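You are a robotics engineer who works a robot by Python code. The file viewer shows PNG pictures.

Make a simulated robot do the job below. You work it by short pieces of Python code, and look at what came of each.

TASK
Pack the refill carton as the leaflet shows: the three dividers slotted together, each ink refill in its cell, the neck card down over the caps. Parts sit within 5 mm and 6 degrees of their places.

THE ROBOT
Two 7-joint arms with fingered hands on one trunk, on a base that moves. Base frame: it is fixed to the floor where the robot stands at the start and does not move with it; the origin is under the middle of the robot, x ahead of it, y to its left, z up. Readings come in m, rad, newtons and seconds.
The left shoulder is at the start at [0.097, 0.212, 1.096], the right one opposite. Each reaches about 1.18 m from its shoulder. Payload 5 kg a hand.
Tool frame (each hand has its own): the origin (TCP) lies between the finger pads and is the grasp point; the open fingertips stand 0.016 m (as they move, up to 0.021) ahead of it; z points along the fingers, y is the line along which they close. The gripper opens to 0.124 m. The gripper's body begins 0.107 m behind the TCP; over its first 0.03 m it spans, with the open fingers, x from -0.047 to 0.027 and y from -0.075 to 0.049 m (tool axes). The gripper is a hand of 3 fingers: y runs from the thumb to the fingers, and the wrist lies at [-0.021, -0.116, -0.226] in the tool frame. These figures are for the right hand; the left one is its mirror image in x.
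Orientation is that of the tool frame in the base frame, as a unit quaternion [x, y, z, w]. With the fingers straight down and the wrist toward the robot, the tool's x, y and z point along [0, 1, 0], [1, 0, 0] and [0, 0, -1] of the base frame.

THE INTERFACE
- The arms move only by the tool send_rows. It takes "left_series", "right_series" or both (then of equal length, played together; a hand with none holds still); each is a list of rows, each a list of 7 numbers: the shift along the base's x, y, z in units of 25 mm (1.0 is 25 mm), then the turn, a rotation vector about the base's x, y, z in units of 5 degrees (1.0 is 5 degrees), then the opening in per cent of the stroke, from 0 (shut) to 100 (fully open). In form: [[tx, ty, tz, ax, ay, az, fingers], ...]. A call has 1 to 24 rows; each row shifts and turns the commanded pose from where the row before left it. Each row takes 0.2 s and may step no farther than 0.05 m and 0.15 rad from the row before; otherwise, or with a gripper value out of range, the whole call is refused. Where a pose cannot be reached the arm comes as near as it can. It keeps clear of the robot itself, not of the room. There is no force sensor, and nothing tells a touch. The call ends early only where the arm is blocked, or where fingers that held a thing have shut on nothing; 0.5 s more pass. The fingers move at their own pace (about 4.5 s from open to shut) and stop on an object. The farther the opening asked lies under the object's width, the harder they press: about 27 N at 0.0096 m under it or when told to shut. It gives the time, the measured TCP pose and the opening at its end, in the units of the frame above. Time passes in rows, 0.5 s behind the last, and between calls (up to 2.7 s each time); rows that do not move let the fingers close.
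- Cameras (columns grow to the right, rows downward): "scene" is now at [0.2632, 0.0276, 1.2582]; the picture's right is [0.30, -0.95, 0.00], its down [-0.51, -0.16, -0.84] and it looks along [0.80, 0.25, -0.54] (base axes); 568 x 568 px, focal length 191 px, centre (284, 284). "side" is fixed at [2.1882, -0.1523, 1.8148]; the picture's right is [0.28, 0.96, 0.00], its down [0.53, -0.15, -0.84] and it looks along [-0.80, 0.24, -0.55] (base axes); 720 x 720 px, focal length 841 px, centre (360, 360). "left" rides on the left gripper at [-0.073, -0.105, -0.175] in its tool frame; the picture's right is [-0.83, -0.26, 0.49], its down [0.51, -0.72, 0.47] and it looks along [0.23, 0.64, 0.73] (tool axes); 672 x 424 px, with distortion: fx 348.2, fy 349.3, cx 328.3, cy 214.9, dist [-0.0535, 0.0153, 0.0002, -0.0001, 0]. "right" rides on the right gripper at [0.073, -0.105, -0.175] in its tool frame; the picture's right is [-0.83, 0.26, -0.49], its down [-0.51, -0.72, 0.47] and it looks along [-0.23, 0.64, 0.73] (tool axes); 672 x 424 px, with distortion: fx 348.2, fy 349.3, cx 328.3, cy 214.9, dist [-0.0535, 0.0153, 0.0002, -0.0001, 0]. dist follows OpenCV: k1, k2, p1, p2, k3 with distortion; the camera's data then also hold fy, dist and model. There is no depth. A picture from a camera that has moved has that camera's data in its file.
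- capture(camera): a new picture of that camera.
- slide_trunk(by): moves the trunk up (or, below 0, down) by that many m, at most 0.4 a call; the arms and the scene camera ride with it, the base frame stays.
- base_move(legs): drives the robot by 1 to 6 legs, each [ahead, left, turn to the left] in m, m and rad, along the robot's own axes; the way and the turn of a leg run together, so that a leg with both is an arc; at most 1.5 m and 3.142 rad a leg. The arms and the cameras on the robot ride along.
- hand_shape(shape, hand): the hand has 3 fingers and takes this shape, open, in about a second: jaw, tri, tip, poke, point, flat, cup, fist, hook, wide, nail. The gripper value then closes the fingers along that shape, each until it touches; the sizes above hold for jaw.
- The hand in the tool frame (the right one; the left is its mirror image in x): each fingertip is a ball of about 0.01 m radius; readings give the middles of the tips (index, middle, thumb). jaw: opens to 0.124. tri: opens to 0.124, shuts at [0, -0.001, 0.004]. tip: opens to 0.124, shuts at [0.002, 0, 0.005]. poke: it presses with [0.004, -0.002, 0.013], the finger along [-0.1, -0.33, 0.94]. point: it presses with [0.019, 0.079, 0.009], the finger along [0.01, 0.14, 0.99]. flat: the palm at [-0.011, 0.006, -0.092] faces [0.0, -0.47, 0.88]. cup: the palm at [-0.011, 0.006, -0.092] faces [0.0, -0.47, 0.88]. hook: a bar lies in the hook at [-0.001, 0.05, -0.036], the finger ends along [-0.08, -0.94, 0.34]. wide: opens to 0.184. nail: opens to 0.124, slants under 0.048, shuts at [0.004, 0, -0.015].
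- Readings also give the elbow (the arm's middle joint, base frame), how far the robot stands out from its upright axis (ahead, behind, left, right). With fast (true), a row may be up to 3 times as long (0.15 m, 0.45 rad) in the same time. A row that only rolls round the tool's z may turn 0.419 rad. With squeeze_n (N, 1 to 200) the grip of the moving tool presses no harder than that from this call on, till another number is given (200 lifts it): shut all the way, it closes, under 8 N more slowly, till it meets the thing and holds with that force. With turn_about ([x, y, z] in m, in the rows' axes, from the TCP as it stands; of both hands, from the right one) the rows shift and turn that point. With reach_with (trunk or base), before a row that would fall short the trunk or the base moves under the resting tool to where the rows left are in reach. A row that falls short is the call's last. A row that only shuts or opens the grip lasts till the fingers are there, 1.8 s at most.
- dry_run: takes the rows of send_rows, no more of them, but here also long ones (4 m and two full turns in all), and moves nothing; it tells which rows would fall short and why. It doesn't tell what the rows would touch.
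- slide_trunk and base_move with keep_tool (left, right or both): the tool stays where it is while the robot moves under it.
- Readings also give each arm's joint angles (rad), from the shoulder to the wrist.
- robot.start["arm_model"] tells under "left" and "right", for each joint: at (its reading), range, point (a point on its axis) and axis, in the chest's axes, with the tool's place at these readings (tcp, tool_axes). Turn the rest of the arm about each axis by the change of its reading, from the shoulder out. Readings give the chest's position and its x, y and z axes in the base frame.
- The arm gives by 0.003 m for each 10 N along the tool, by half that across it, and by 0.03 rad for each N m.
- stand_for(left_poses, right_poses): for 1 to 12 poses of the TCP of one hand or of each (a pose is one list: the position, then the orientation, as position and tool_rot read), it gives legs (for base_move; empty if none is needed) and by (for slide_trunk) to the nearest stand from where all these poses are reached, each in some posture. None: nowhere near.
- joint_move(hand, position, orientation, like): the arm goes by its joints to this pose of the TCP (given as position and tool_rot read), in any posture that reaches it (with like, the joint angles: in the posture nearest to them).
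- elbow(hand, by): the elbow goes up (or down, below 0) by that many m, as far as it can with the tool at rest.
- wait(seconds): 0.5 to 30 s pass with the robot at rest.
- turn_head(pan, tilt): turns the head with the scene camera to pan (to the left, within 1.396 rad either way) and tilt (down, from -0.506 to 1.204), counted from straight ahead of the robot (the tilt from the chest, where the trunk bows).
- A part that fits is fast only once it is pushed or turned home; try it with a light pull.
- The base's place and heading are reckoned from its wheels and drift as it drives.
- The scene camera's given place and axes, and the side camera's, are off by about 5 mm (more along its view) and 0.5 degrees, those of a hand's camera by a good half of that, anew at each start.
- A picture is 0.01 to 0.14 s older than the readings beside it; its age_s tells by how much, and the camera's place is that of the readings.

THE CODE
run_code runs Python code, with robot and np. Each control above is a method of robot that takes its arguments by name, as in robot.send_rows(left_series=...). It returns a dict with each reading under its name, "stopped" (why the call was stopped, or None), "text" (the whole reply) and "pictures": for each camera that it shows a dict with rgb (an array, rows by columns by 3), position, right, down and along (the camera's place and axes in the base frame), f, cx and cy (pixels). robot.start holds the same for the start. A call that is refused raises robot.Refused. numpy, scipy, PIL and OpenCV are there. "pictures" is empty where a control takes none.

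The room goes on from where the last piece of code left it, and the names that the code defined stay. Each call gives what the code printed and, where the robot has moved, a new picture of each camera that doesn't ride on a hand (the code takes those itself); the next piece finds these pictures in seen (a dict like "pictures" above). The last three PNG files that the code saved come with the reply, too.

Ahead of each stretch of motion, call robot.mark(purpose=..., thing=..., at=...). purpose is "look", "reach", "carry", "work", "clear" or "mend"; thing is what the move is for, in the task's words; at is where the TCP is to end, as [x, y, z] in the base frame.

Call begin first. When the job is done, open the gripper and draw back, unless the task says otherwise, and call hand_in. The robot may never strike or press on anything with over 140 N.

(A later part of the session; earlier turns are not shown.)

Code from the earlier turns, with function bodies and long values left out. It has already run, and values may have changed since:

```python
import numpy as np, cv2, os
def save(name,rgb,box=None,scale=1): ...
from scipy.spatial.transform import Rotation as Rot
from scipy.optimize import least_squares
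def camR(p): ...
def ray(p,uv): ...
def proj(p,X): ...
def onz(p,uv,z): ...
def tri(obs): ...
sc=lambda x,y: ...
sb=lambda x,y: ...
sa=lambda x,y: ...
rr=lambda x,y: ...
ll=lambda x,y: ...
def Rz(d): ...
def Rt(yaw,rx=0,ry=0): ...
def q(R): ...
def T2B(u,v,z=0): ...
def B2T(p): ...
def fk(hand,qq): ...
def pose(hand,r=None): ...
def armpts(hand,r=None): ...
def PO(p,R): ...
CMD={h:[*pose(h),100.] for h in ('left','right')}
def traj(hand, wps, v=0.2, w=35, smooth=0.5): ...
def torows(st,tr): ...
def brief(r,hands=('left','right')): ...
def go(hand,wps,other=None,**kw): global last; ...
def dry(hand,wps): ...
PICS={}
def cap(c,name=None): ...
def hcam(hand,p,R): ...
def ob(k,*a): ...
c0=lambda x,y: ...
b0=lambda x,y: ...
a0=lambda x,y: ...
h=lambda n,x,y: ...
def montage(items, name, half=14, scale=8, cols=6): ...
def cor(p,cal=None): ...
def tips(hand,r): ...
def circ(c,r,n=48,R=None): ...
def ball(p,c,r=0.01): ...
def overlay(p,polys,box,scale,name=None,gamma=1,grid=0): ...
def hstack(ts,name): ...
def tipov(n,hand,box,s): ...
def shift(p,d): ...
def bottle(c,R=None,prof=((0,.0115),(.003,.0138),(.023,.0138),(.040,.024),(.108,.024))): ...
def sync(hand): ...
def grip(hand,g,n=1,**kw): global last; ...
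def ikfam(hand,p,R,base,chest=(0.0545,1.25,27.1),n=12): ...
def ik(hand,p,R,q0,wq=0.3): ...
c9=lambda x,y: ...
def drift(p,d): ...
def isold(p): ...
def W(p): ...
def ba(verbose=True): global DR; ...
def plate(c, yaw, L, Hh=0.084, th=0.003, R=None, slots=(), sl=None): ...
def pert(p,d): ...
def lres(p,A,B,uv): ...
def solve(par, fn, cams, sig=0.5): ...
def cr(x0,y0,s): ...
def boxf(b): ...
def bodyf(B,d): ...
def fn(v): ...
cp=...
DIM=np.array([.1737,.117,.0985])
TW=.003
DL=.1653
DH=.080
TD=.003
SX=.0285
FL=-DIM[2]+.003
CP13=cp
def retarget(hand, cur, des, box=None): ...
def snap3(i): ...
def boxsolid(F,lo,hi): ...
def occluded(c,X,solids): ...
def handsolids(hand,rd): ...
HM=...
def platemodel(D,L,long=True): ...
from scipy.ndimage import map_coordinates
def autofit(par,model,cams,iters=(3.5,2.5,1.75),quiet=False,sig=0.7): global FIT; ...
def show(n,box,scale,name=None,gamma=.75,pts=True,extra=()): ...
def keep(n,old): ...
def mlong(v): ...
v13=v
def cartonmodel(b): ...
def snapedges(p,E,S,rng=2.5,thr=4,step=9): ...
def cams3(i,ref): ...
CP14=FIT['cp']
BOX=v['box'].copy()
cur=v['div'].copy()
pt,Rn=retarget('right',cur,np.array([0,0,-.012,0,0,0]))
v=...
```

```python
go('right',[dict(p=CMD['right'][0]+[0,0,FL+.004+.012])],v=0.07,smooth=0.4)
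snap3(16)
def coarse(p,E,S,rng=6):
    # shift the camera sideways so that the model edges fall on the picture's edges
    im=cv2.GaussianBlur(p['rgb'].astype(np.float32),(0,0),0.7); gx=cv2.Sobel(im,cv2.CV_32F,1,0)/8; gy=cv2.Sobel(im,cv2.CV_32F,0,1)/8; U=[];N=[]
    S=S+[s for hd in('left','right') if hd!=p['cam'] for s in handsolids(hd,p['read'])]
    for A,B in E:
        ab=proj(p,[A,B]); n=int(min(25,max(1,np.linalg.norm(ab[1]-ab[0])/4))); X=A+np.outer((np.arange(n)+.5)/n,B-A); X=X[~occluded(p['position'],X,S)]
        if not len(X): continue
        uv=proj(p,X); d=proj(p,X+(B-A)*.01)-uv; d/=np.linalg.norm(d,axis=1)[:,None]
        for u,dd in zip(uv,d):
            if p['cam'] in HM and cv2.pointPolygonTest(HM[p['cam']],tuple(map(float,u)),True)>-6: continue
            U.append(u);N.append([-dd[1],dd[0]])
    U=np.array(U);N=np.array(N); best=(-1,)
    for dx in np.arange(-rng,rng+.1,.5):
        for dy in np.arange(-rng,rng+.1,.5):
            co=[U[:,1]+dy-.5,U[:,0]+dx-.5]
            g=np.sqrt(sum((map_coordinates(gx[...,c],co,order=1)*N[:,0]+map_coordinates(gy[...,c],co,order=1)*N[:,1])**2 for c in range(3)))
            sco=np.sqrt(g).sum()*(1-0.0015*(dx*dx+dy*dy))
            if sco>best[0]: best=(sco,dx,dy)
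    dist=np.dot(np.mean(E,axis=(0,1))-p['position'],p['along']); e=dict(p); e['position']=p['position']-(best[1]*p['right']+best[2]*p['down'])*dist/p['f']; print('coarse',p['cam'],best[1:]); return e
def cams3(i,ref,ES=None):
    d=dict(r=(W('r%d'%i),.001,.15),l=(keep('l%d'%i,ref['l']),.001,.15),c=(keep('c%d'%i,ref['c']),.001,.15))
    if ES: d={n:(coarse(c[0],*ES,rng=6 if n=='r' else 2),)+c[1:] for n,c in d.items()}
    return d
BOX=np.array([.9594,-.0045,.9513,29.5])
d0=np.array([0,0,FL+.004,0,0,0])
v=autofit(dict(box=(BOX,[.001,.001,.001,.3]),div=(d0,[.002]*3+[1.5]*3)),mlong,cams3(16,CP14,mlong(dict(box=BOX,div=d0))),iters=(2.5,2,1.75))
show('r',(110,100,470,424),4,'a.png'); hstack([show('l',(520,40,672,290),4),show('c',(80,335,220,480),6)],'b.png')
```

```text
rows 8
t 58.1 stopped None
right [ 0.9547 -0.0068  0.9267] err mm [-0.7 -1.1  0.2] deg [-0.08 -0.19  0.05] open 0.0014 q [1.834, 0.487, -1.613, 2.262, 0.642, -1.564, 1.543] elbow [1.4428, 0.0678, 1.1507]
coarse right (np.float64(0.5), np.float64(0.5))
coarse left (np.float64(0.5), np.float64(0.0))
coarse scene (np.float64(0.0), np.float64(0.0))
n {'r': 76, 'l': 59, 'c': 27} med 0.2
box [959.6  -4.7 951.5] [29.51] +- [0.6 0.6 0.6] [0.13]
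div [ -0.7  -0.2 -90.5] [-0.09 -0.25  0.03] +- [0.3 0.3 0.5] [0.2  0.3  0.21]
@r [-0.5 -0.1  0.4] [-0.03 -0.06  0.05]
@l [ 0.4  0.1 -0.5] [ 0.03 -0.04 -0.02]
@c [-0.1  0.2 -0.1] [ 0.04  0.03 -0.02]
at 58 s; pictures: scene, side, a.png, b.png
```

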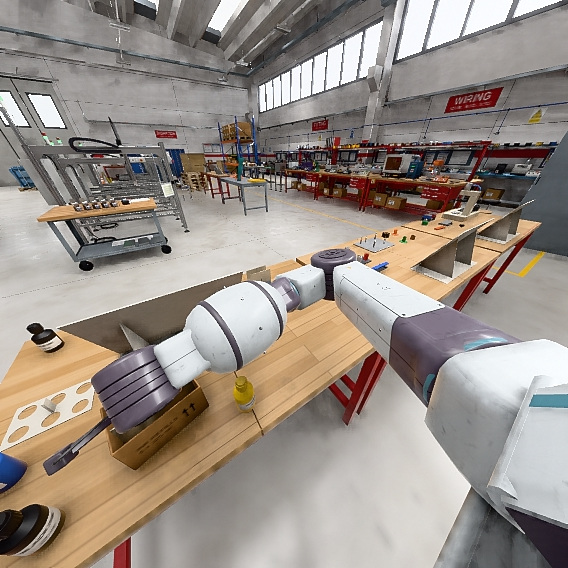

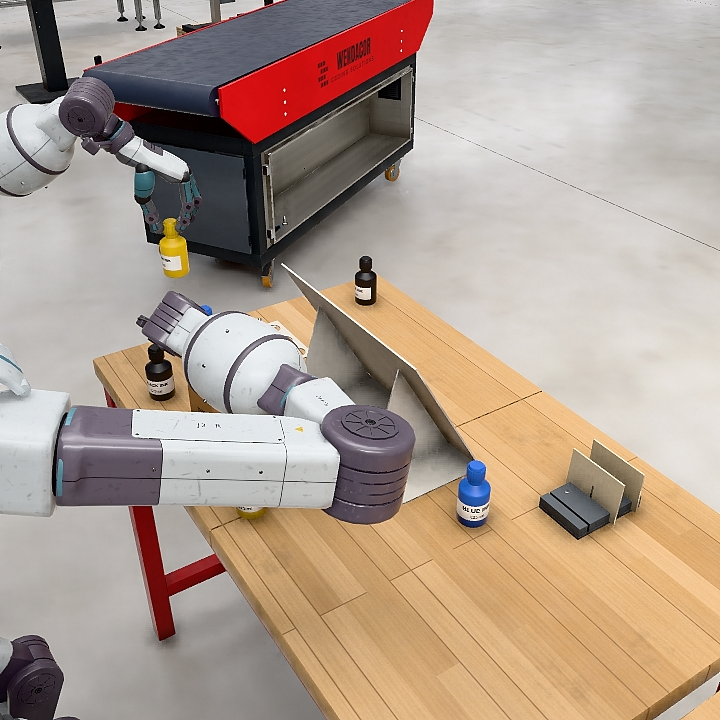

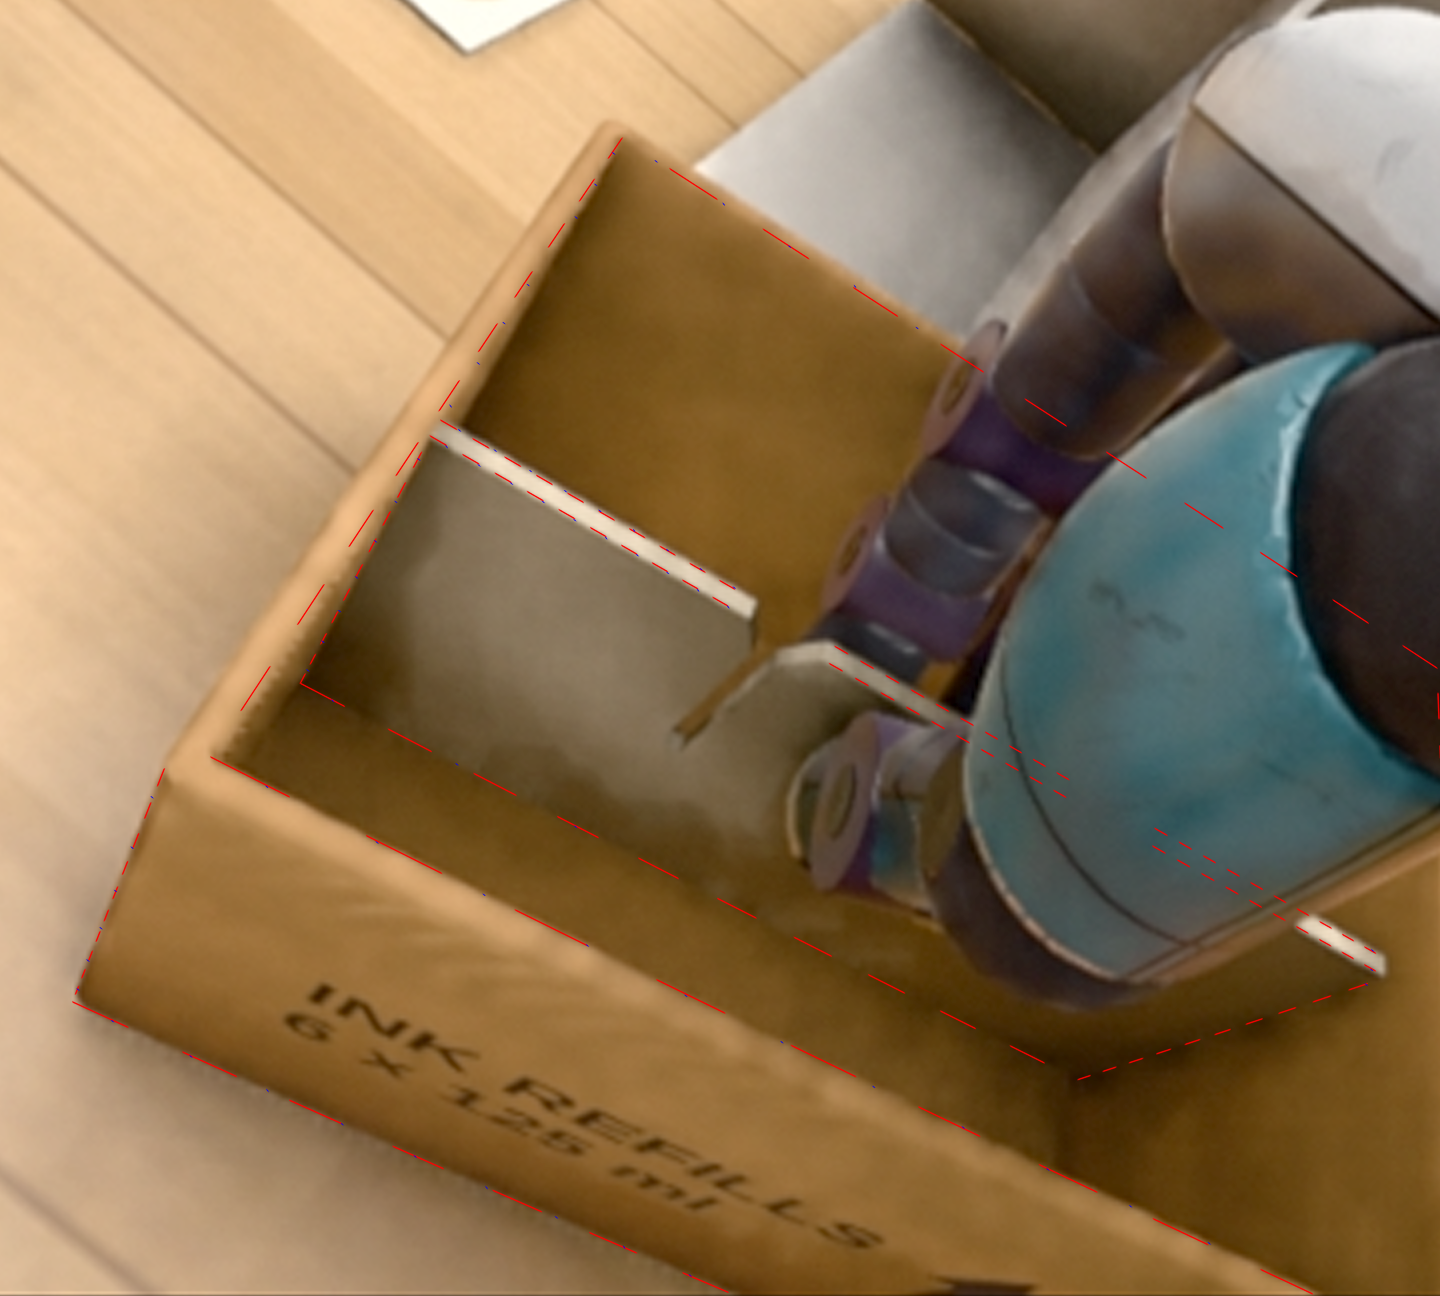

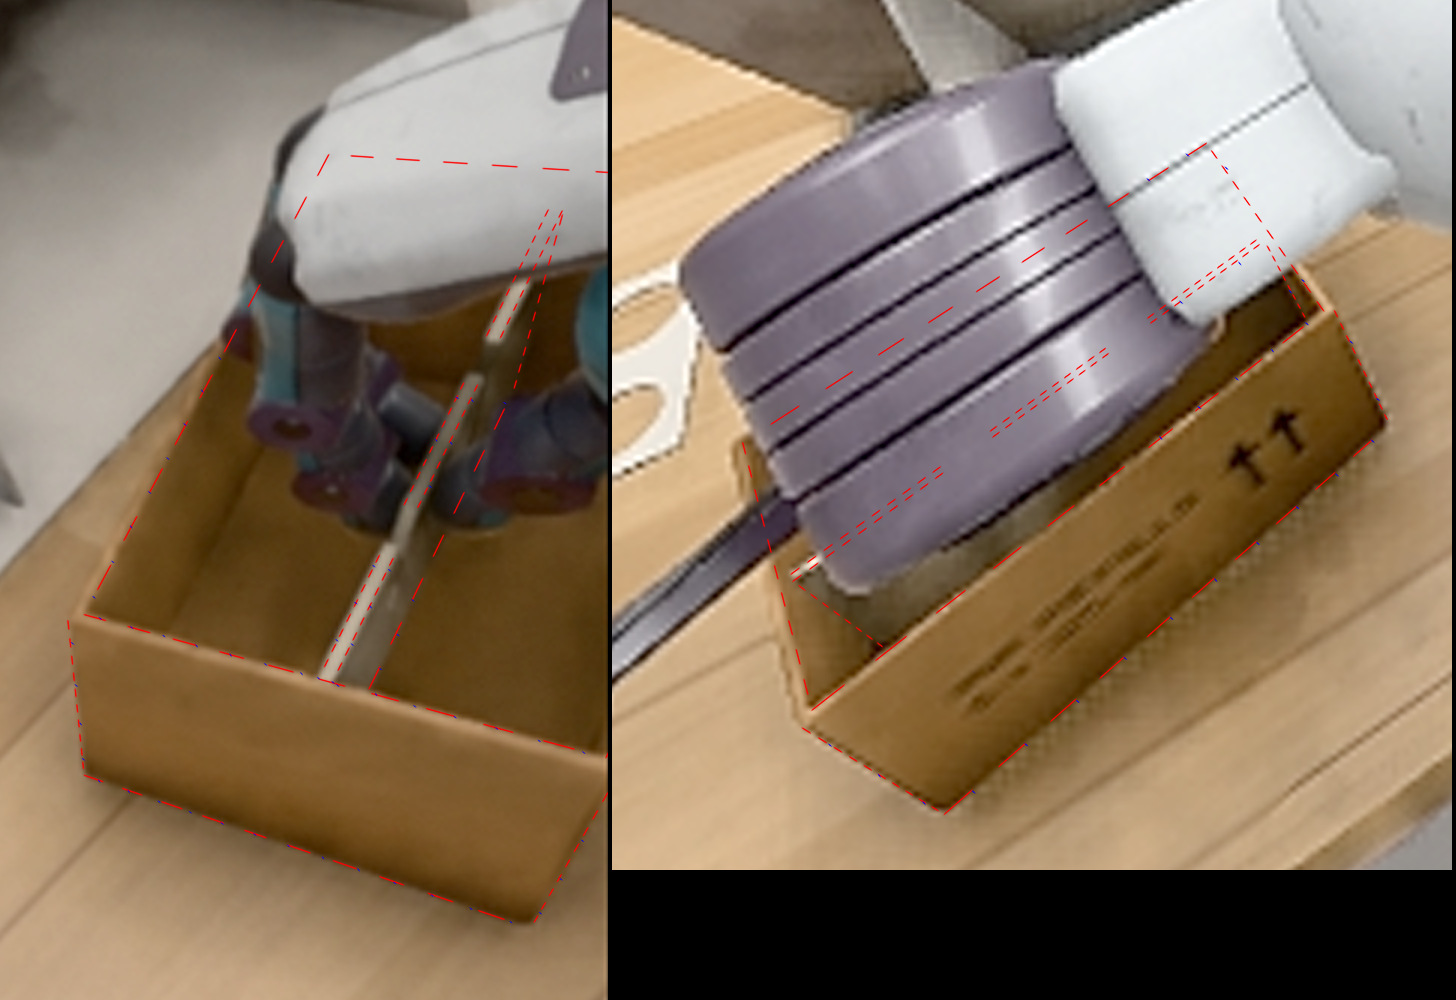

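```python
def bvec(x,y,z): return Rz(BOX[3])@np.array([x,y,z])
go('right',[dict(p=CMD['right'][0]+bvec(.0005,.0002,-.0055))],v=0.015,smooth=0.2)
snap3(17)
d0=np.array([0,0,FL,0,0,0])
v=autofit(dict(box=(BOX,[.001,.001,.001,.3]),div=(d0,[.002]*3+[1.5]*3)),mlong,cams3(17,CP14,mlong(dict(box=BOX,div=d0))),iters=(2.5,2,1.75))
show('r',(110,100,470,424),4,'a.png'); hstack([overlay(PICS[n],[],(200,190,350,300),5) for n in('r16','r17')],'b.png')
```

```text
rows 3
t 59.2 stopped None
right [ 0.9562 -0.005   0.921 ] err mm [ 0.4  0.3 -0. ] deg [ 0.14 -0.14  0.05] open 0.0014 q [1.826, 0.49, -1.618, 2.258, 0.63, -1.557, 1.541] elbow [1.4451, 0.0697, 1.1492]
coarse right (np.float64(0.5), np.float64(3.5))
coarse left (np.float64(0.0), np.float64(0.0))
coarse scene (np.float64(0.0), np.float64(0.5))
n {'r': 89, 'l': 56, 'c': 22} med 0.16
box [959.4  -4.6 951.8] [29.49] +- [0.6 0.6 0.6] [0.13]
div [ -0.2   0.1 -95.3] [-0.01  0.33  0.14] +- [0.3 0.3 0.5] [0.17 0.3  0.21]
@r [-0.   0.2 -0.3] [ 0.02 -0.    0.  ]
@l [ 0.1  0.  -0.1] [ 0.03 -0.03  0.02]
@c [-0.1 -0.1 -0.1] [-0.01  0.04 -0.01]
at 59 s; pictures: scene, side, a.png, b.png
```

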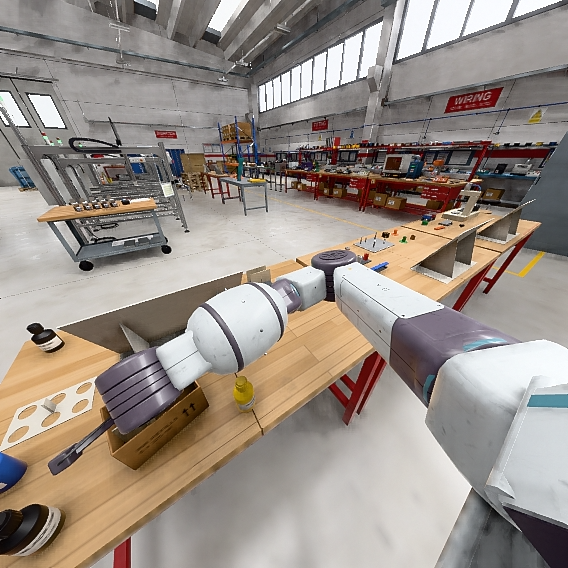

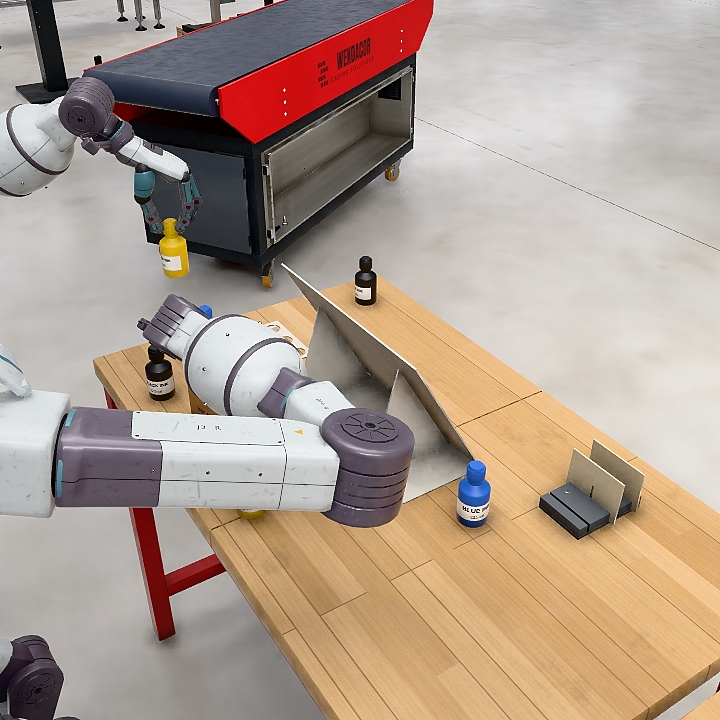

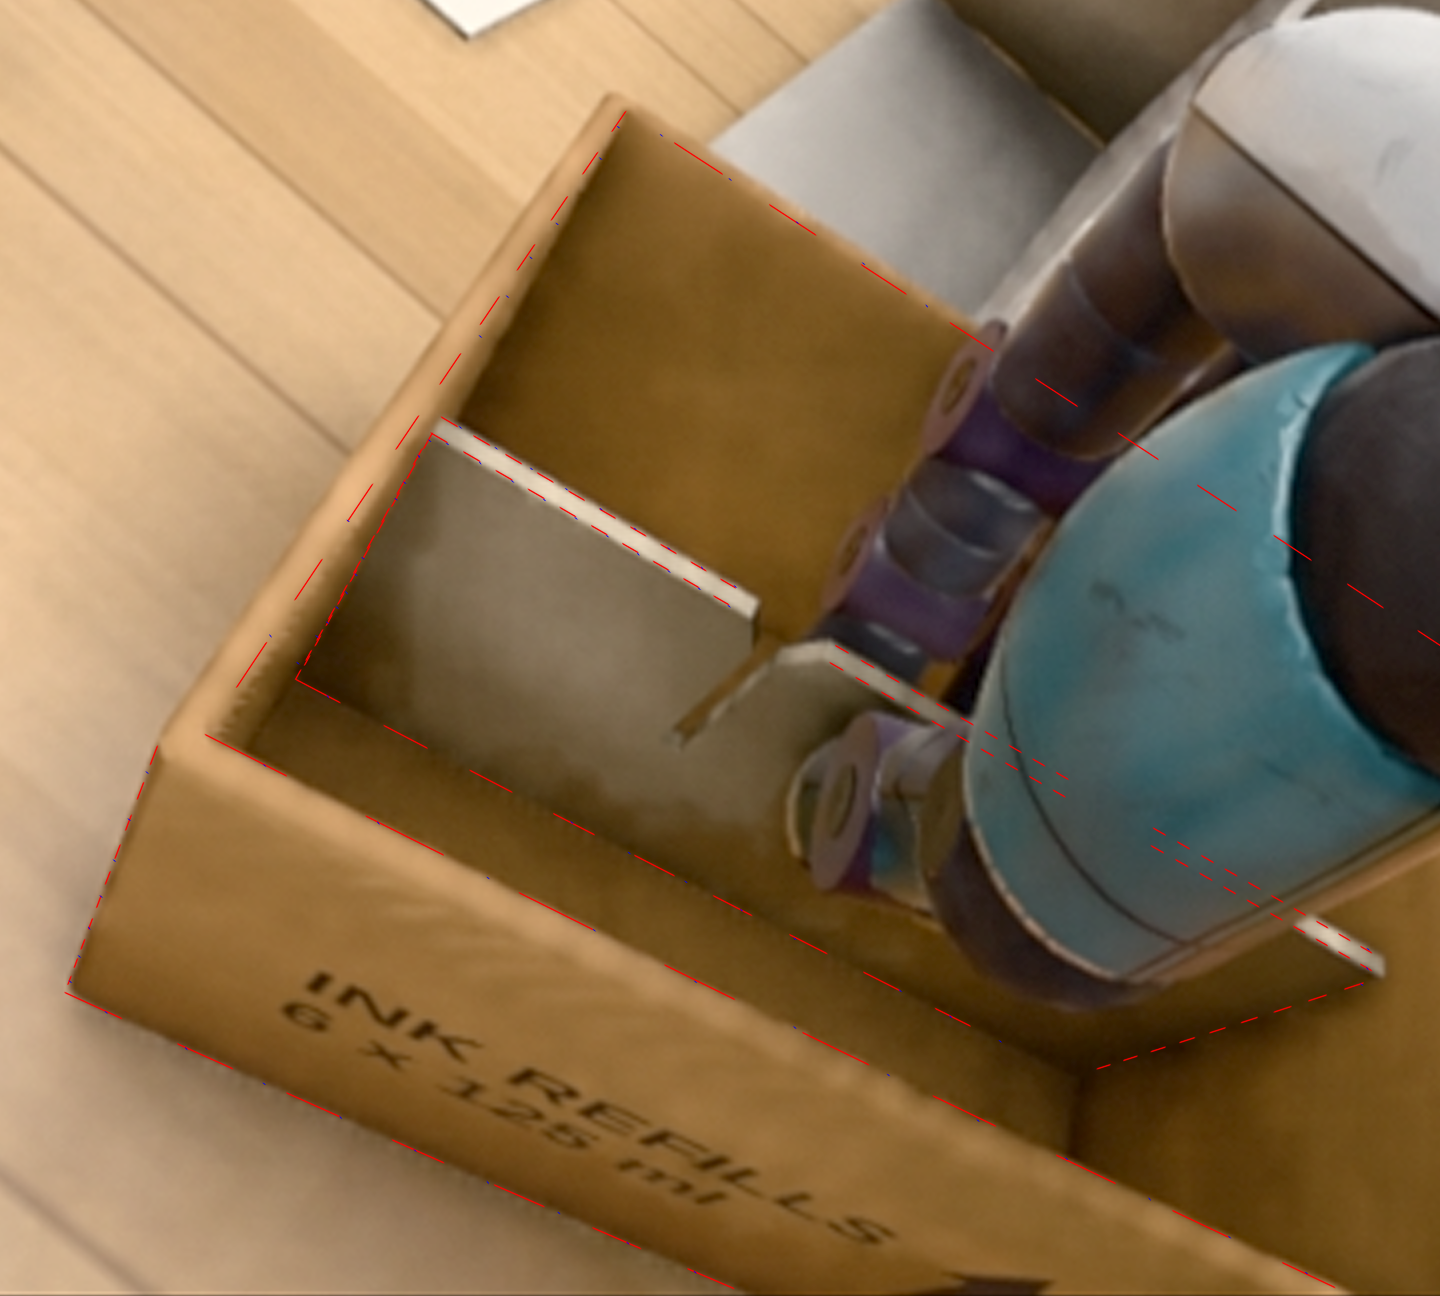

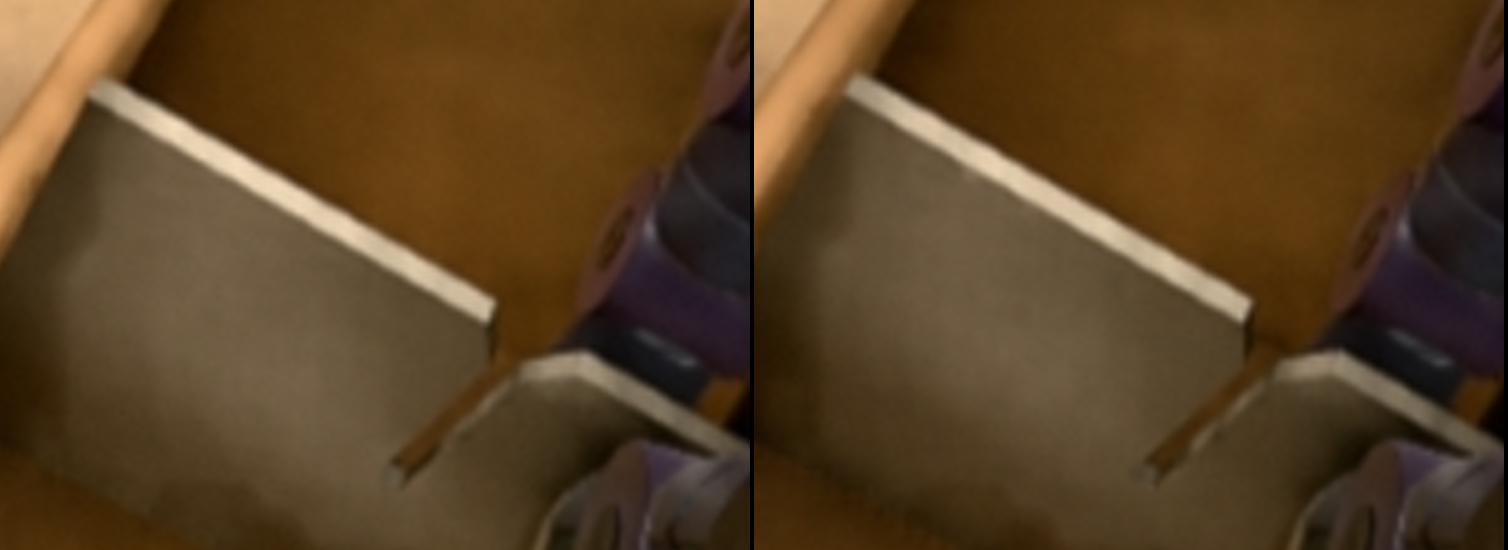

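```python
robot.mark(purpose="clear",thing="long divider",at=(CMD['right'][0]+[0,0,.07]).tolist())
last=robot.send_rows(right_series=[[0]*6+[3],[0]*6+[3],[0]*6+[6.5]]); CMD['right'][2]=6.5; brief(last,['right']); print(last['right_fingertips'])
snap3(18)
v=autofit(dict(box=(BOX,[.001,.001,.001,.3]),div=(d0,[.002]*3+[1.5]*3)),mlong,cams3(18,CP14,cartonmodel(BOX)),iters=(2.5,2,1.75))
show('r',(110,100,470,424),4,'a.png'); hstack([overlay(PICS[n],[],(540,60,672,240),5,gamma=.7) for n in('l17','l18')],'b.png')
```

```text
t 60.8 stopped None
right [ 0.9562 -0.0053  0.9203] err mm [ 0.4 -0.  -0.7] deg [ 0.03 -0.17  0.27] open 0.0087 q [1.824, 0.49, -1.62, 2.258, 0.63, -1.557, 1.541] elbow [1.4419, 0.0689, 1.1478]
[[0.0081, 0.0131, 0.0052], [-0.016, 0.0144, 0.0046], [0.0003, -0.0142, 0.0028]]
coarse right (np.float64(0.5), np.float64(4.5))
coarse left (np.float64(0.5), np.float64(0.0))
coarse scene (np.float64(0.0), np.float64(0.5))
n {'r': 104, 'l': 56, 'c': 23} med 0.17
box [959.6  -4.4 951.7] [29.62] +- [0.6 0.6 0.6] [0.13]
div [ -1.   -0.3 -94.3] [1.08 0.43 0.19] +- [0.3 0.3 0.4] [0.14 0.3  0.19]
@r [-0.3 -0.4  0.1] [ 0.   -0.17 -0.06]
@l [ 0.3  0.3 -0.4] [ 0.01 -0.06  0.05]
@c [-0.1  0.  -0.2] [0.02 0.03 0.01]
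at 61 s; pictures: scene, side, a.png, b.png
```

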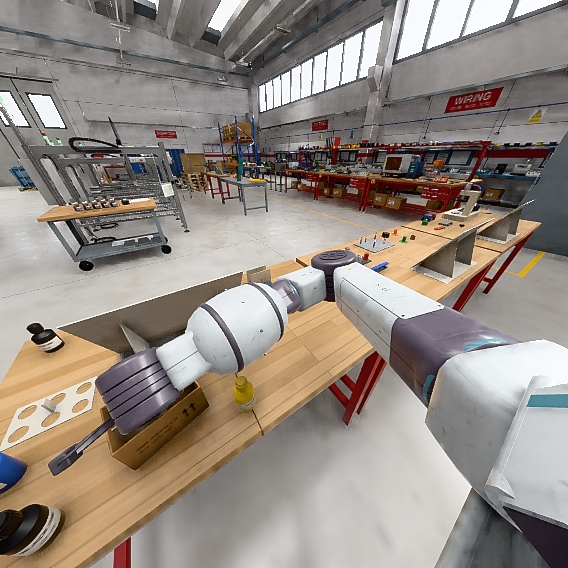

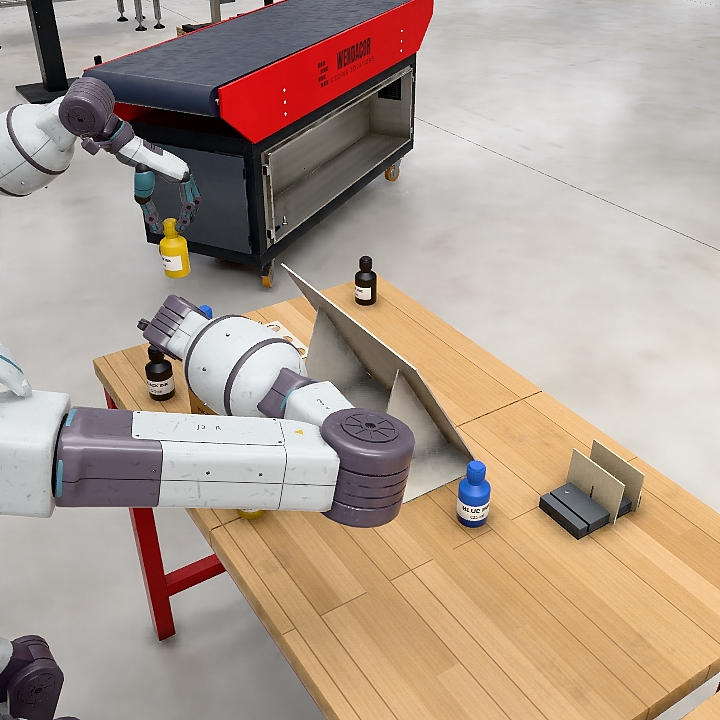

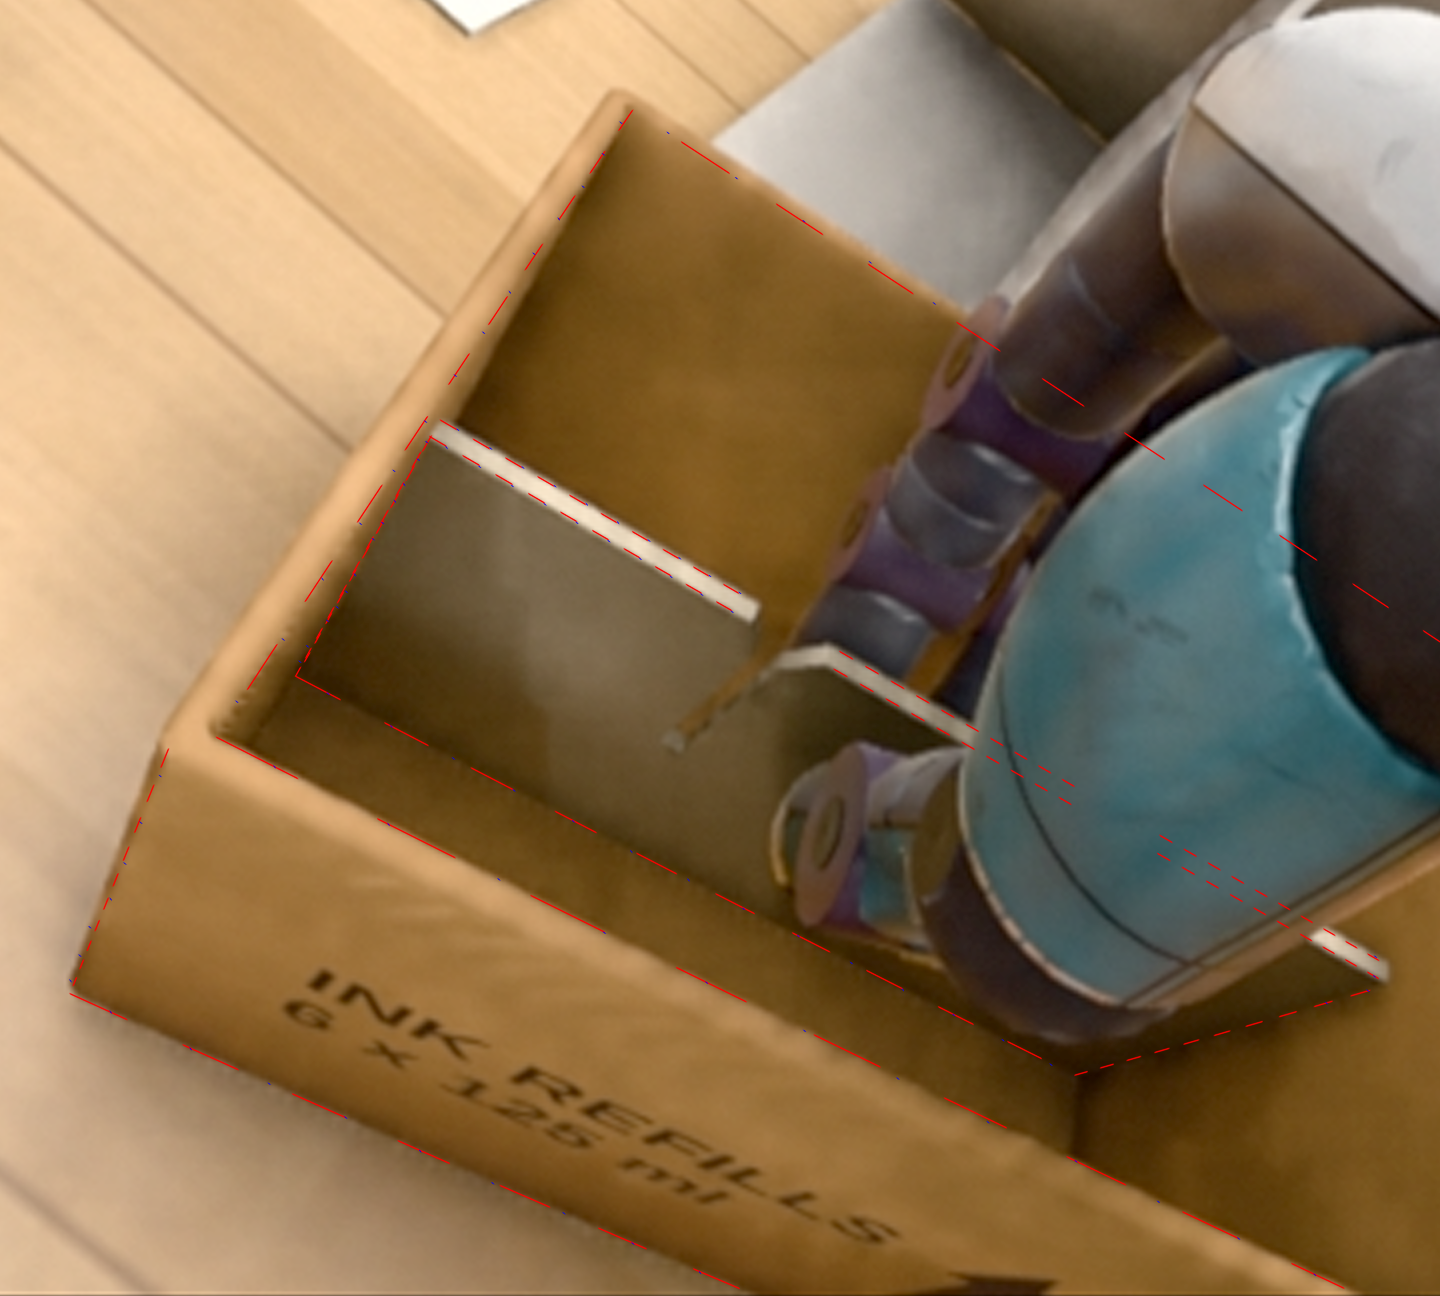

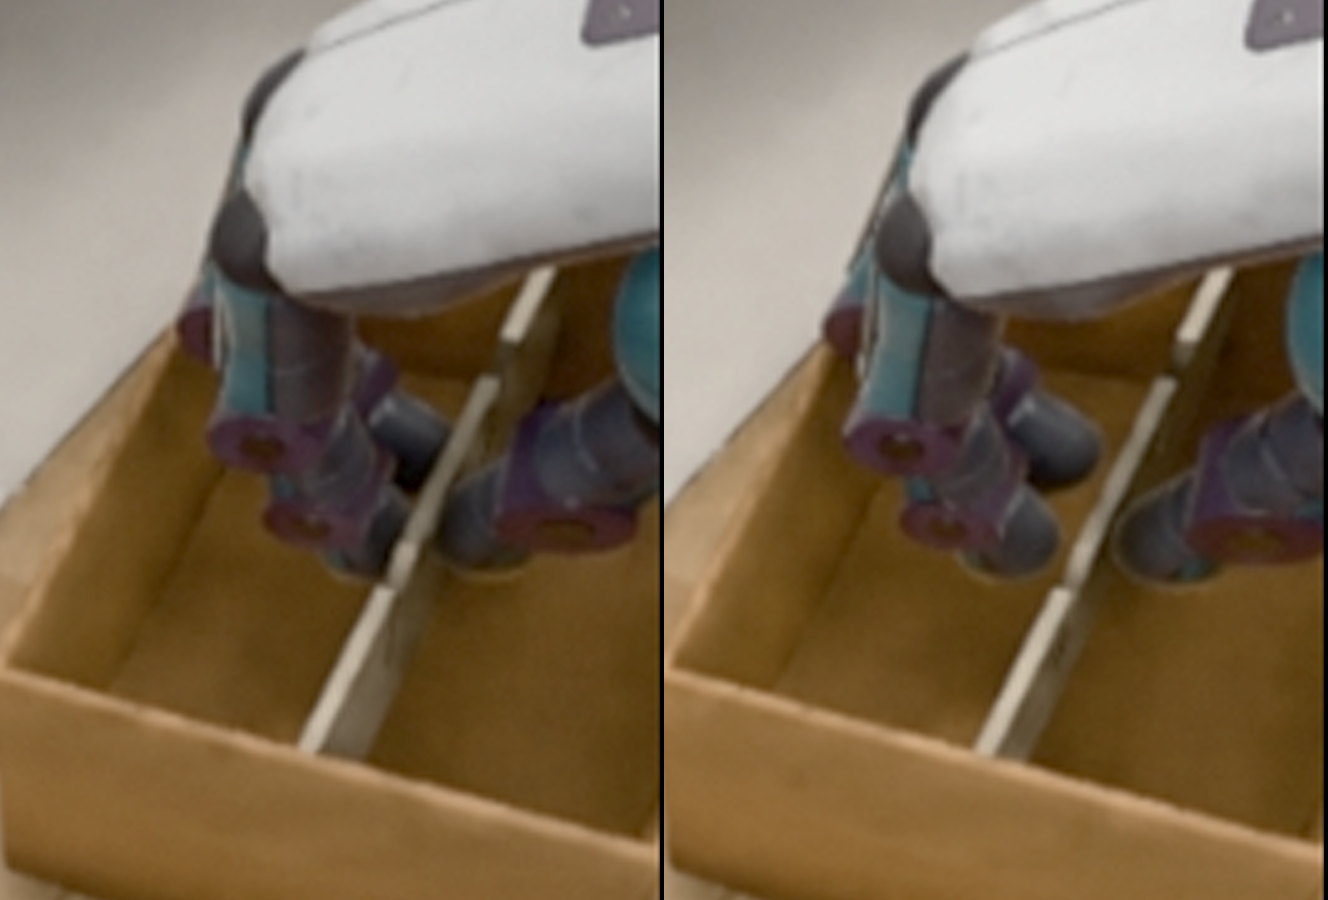

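```python
snap3(19)
v=autofit(dict(box=(BOX,[.001,.001,.001,.3]),div=(v['div'],[.002]*3+[1.5]*3)),mlong,cams3(19,CP14,cartonmodel(BOX)),iters=(2.5,2,1.75))
hstack([overlay(PICS[n],[],(580,100,672,220),5,gamma=.6) for n in('l17','l18','l19')],'b.png')
hstack([overlay(PICS[n],[],(260,220,380,350),4,gamma=.6) for n in('r17','r18','r19')],'a.png')
```

```text
coarse right (np.float64(0.5), np.float64(4.5))
coarse left (np.float64(0.5), np.float64(0.5))
coarse scene (np.float64(0.0), np.float64(0.5))
n {'r': 85, 'l': 51, 'c': 22} med 0.14
box [959.5  -4.3 951.7] [29.63] +- [0.6 0.6 0.6] [0.13]
div [ -0.6   0.1 -95.1] [ 0.25  0.18 -0.03] +- [0.3 0.3 0.5] [0.18 0.29 0.19]
@r [-0.3 -0.2  0.2] [-0.02 -0.16 -0.04]
@l [ 0.2 -0.1 -0.5] [ 0.02 -0.02  0.02]
@c [-0.1  0.1 -0.1] [ 0.02  0.03 -0.01]
at 61 s; pictures: b.png, a.png
```

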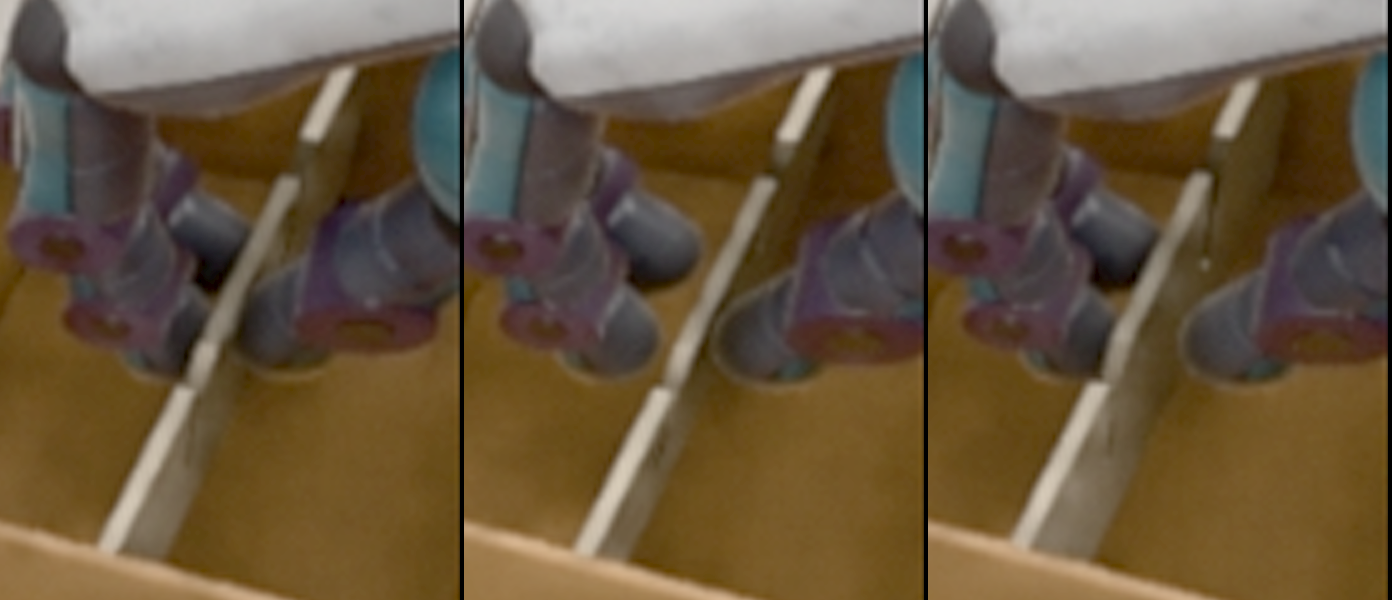

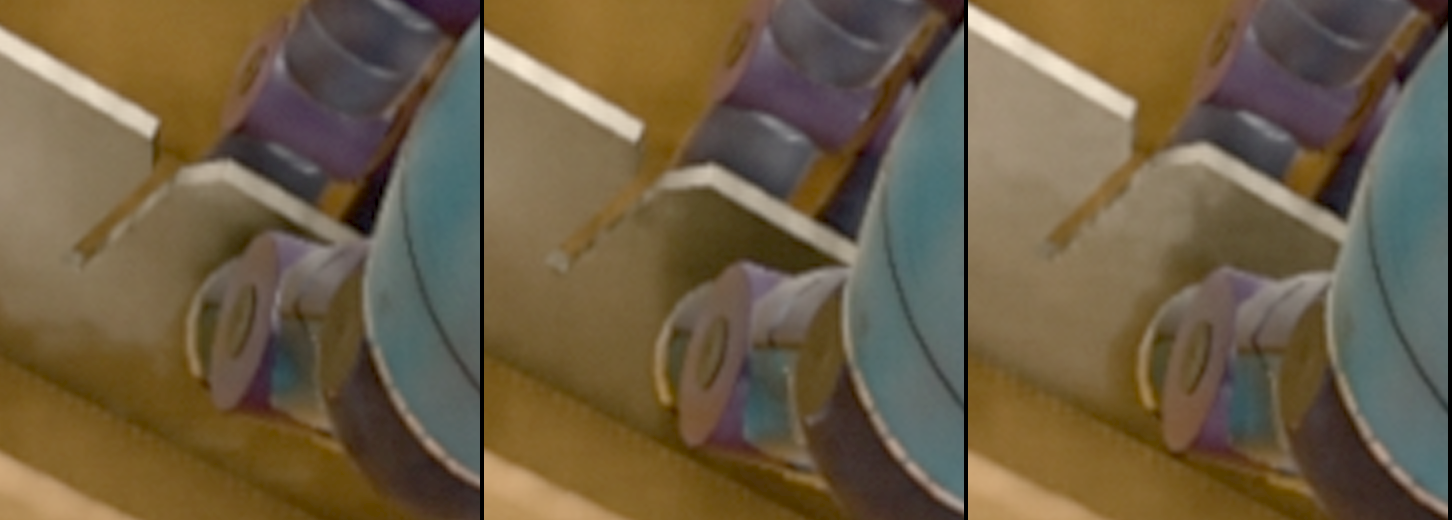

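```python
def topx(p,rows=(185,190,195,200)):
    g=p['rgb'][...,2].astype(float); out=[]
    for y in rows:
        s=g[y,590:630]; w=np.clip(s-(s.max()*0.8),0,None); out.append(590+(w*np.arange(40)).sum()/w.sum())
    return round(np.mean(out),2)
print([topx(PICS[n]) for n in('l16','l17','l18','l19')])
print([topx(cap('left')) for i in range(4)])
for i in range(2):
    last=robot.wait(seconds=0.5); print(last['t'],topx(cap('left','l20')))
hstack([overlay(PICS[n],[],(580,100,672,220),5,gamma=.6) for n in('l17','l19','l20')],'b.png')
```

```text
[np.float64(609.31), np.float64(609.37), np.float64(612.15), np.float64(605.87)]
[np.float64(605.88), np.float64(605.87), np.float64(605.84), np.float64(605.87)]
61.5 605.84
62.1 605.84
at 62 s; pictures: scene, side, b.png
```

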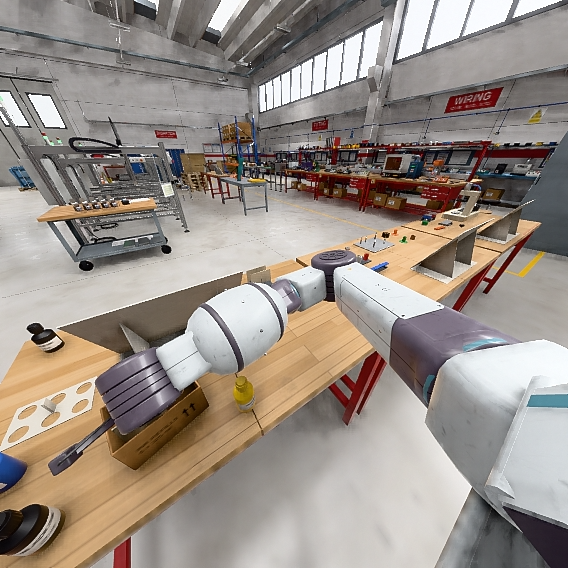

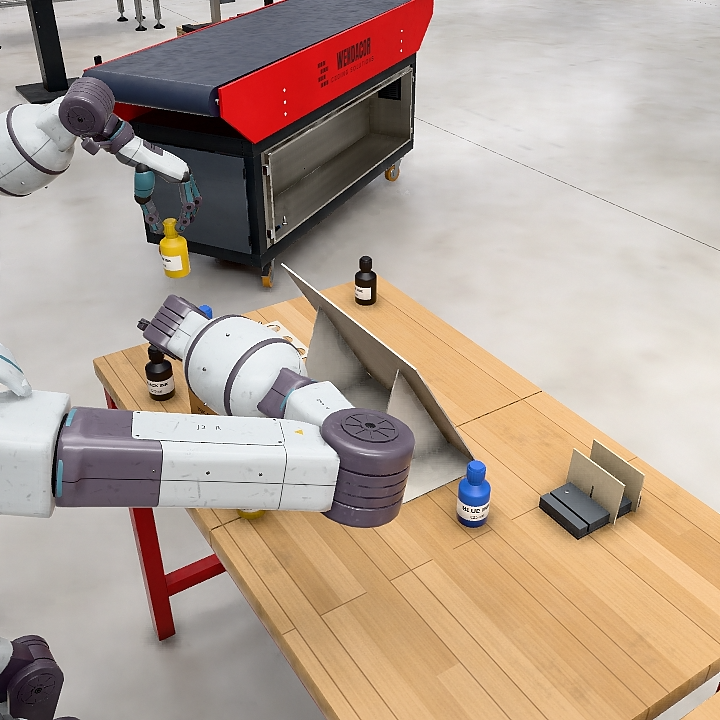

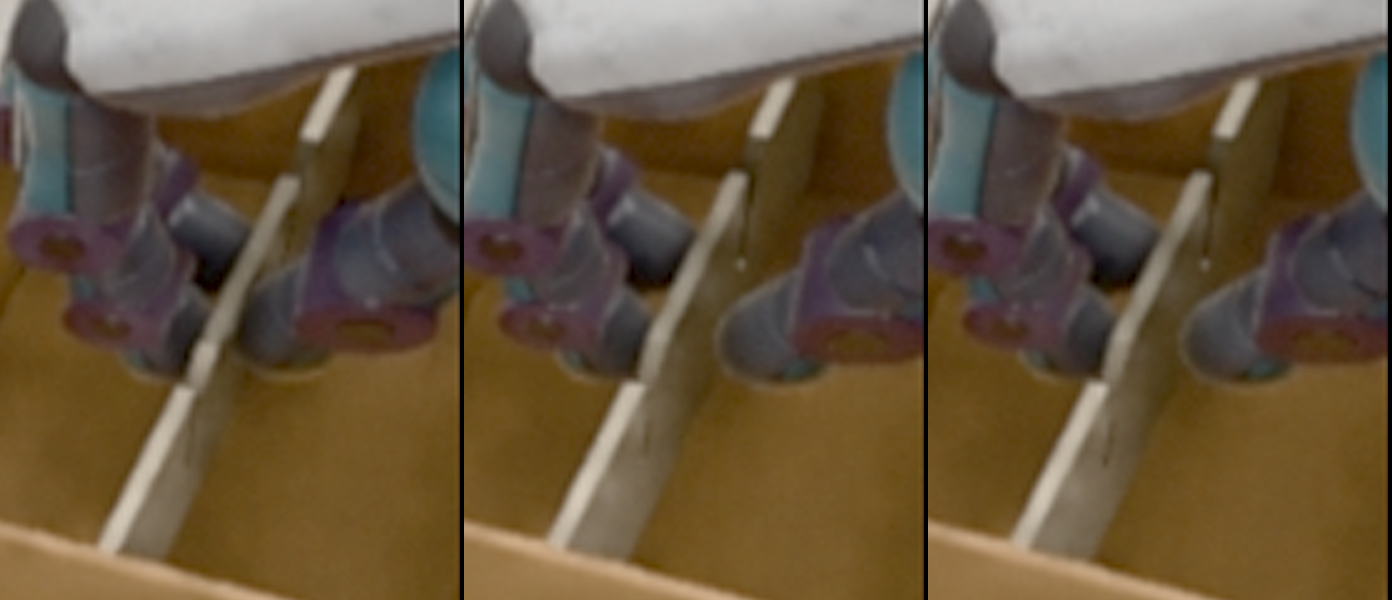

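```python
robot.mark(purpose="mend",thing="long divider, stand it upright",at=CMD['right'][0].tolist())
grip('right',3.9); print(topx(cap('left','l21')))
for i in range(2):
    last=robot.wait(seconds=0.5); print(last['t'],topx(cap('left','l22')))
hstack([overlay(PICS[n],[],(580,100,672,220),5,gamma=.6) for n in('l17','l21','l22')],'b.png')
```

```text
t 63.4 stopped None
right [ 0.9561 -0.0053  0.9203] err mm [ 0.3 -0.  -0.7] deg [ 0.03 -0.17  0.27] open 0.0049 q [1.824, 0.49, -1.62, 2.258, 0.63, -1.557, 1.541] elbow [1.4419, 0.0689, 1.1478]
[[0.0092, 0.012, 0.0057], [-0.0166, 0.0118, 0.0052], [-0.0003, -0.0135, 0.0025]]
611.38
63.9 611.39
64.4 611.39
at 64 s; pictures: scene, side, b.png
```

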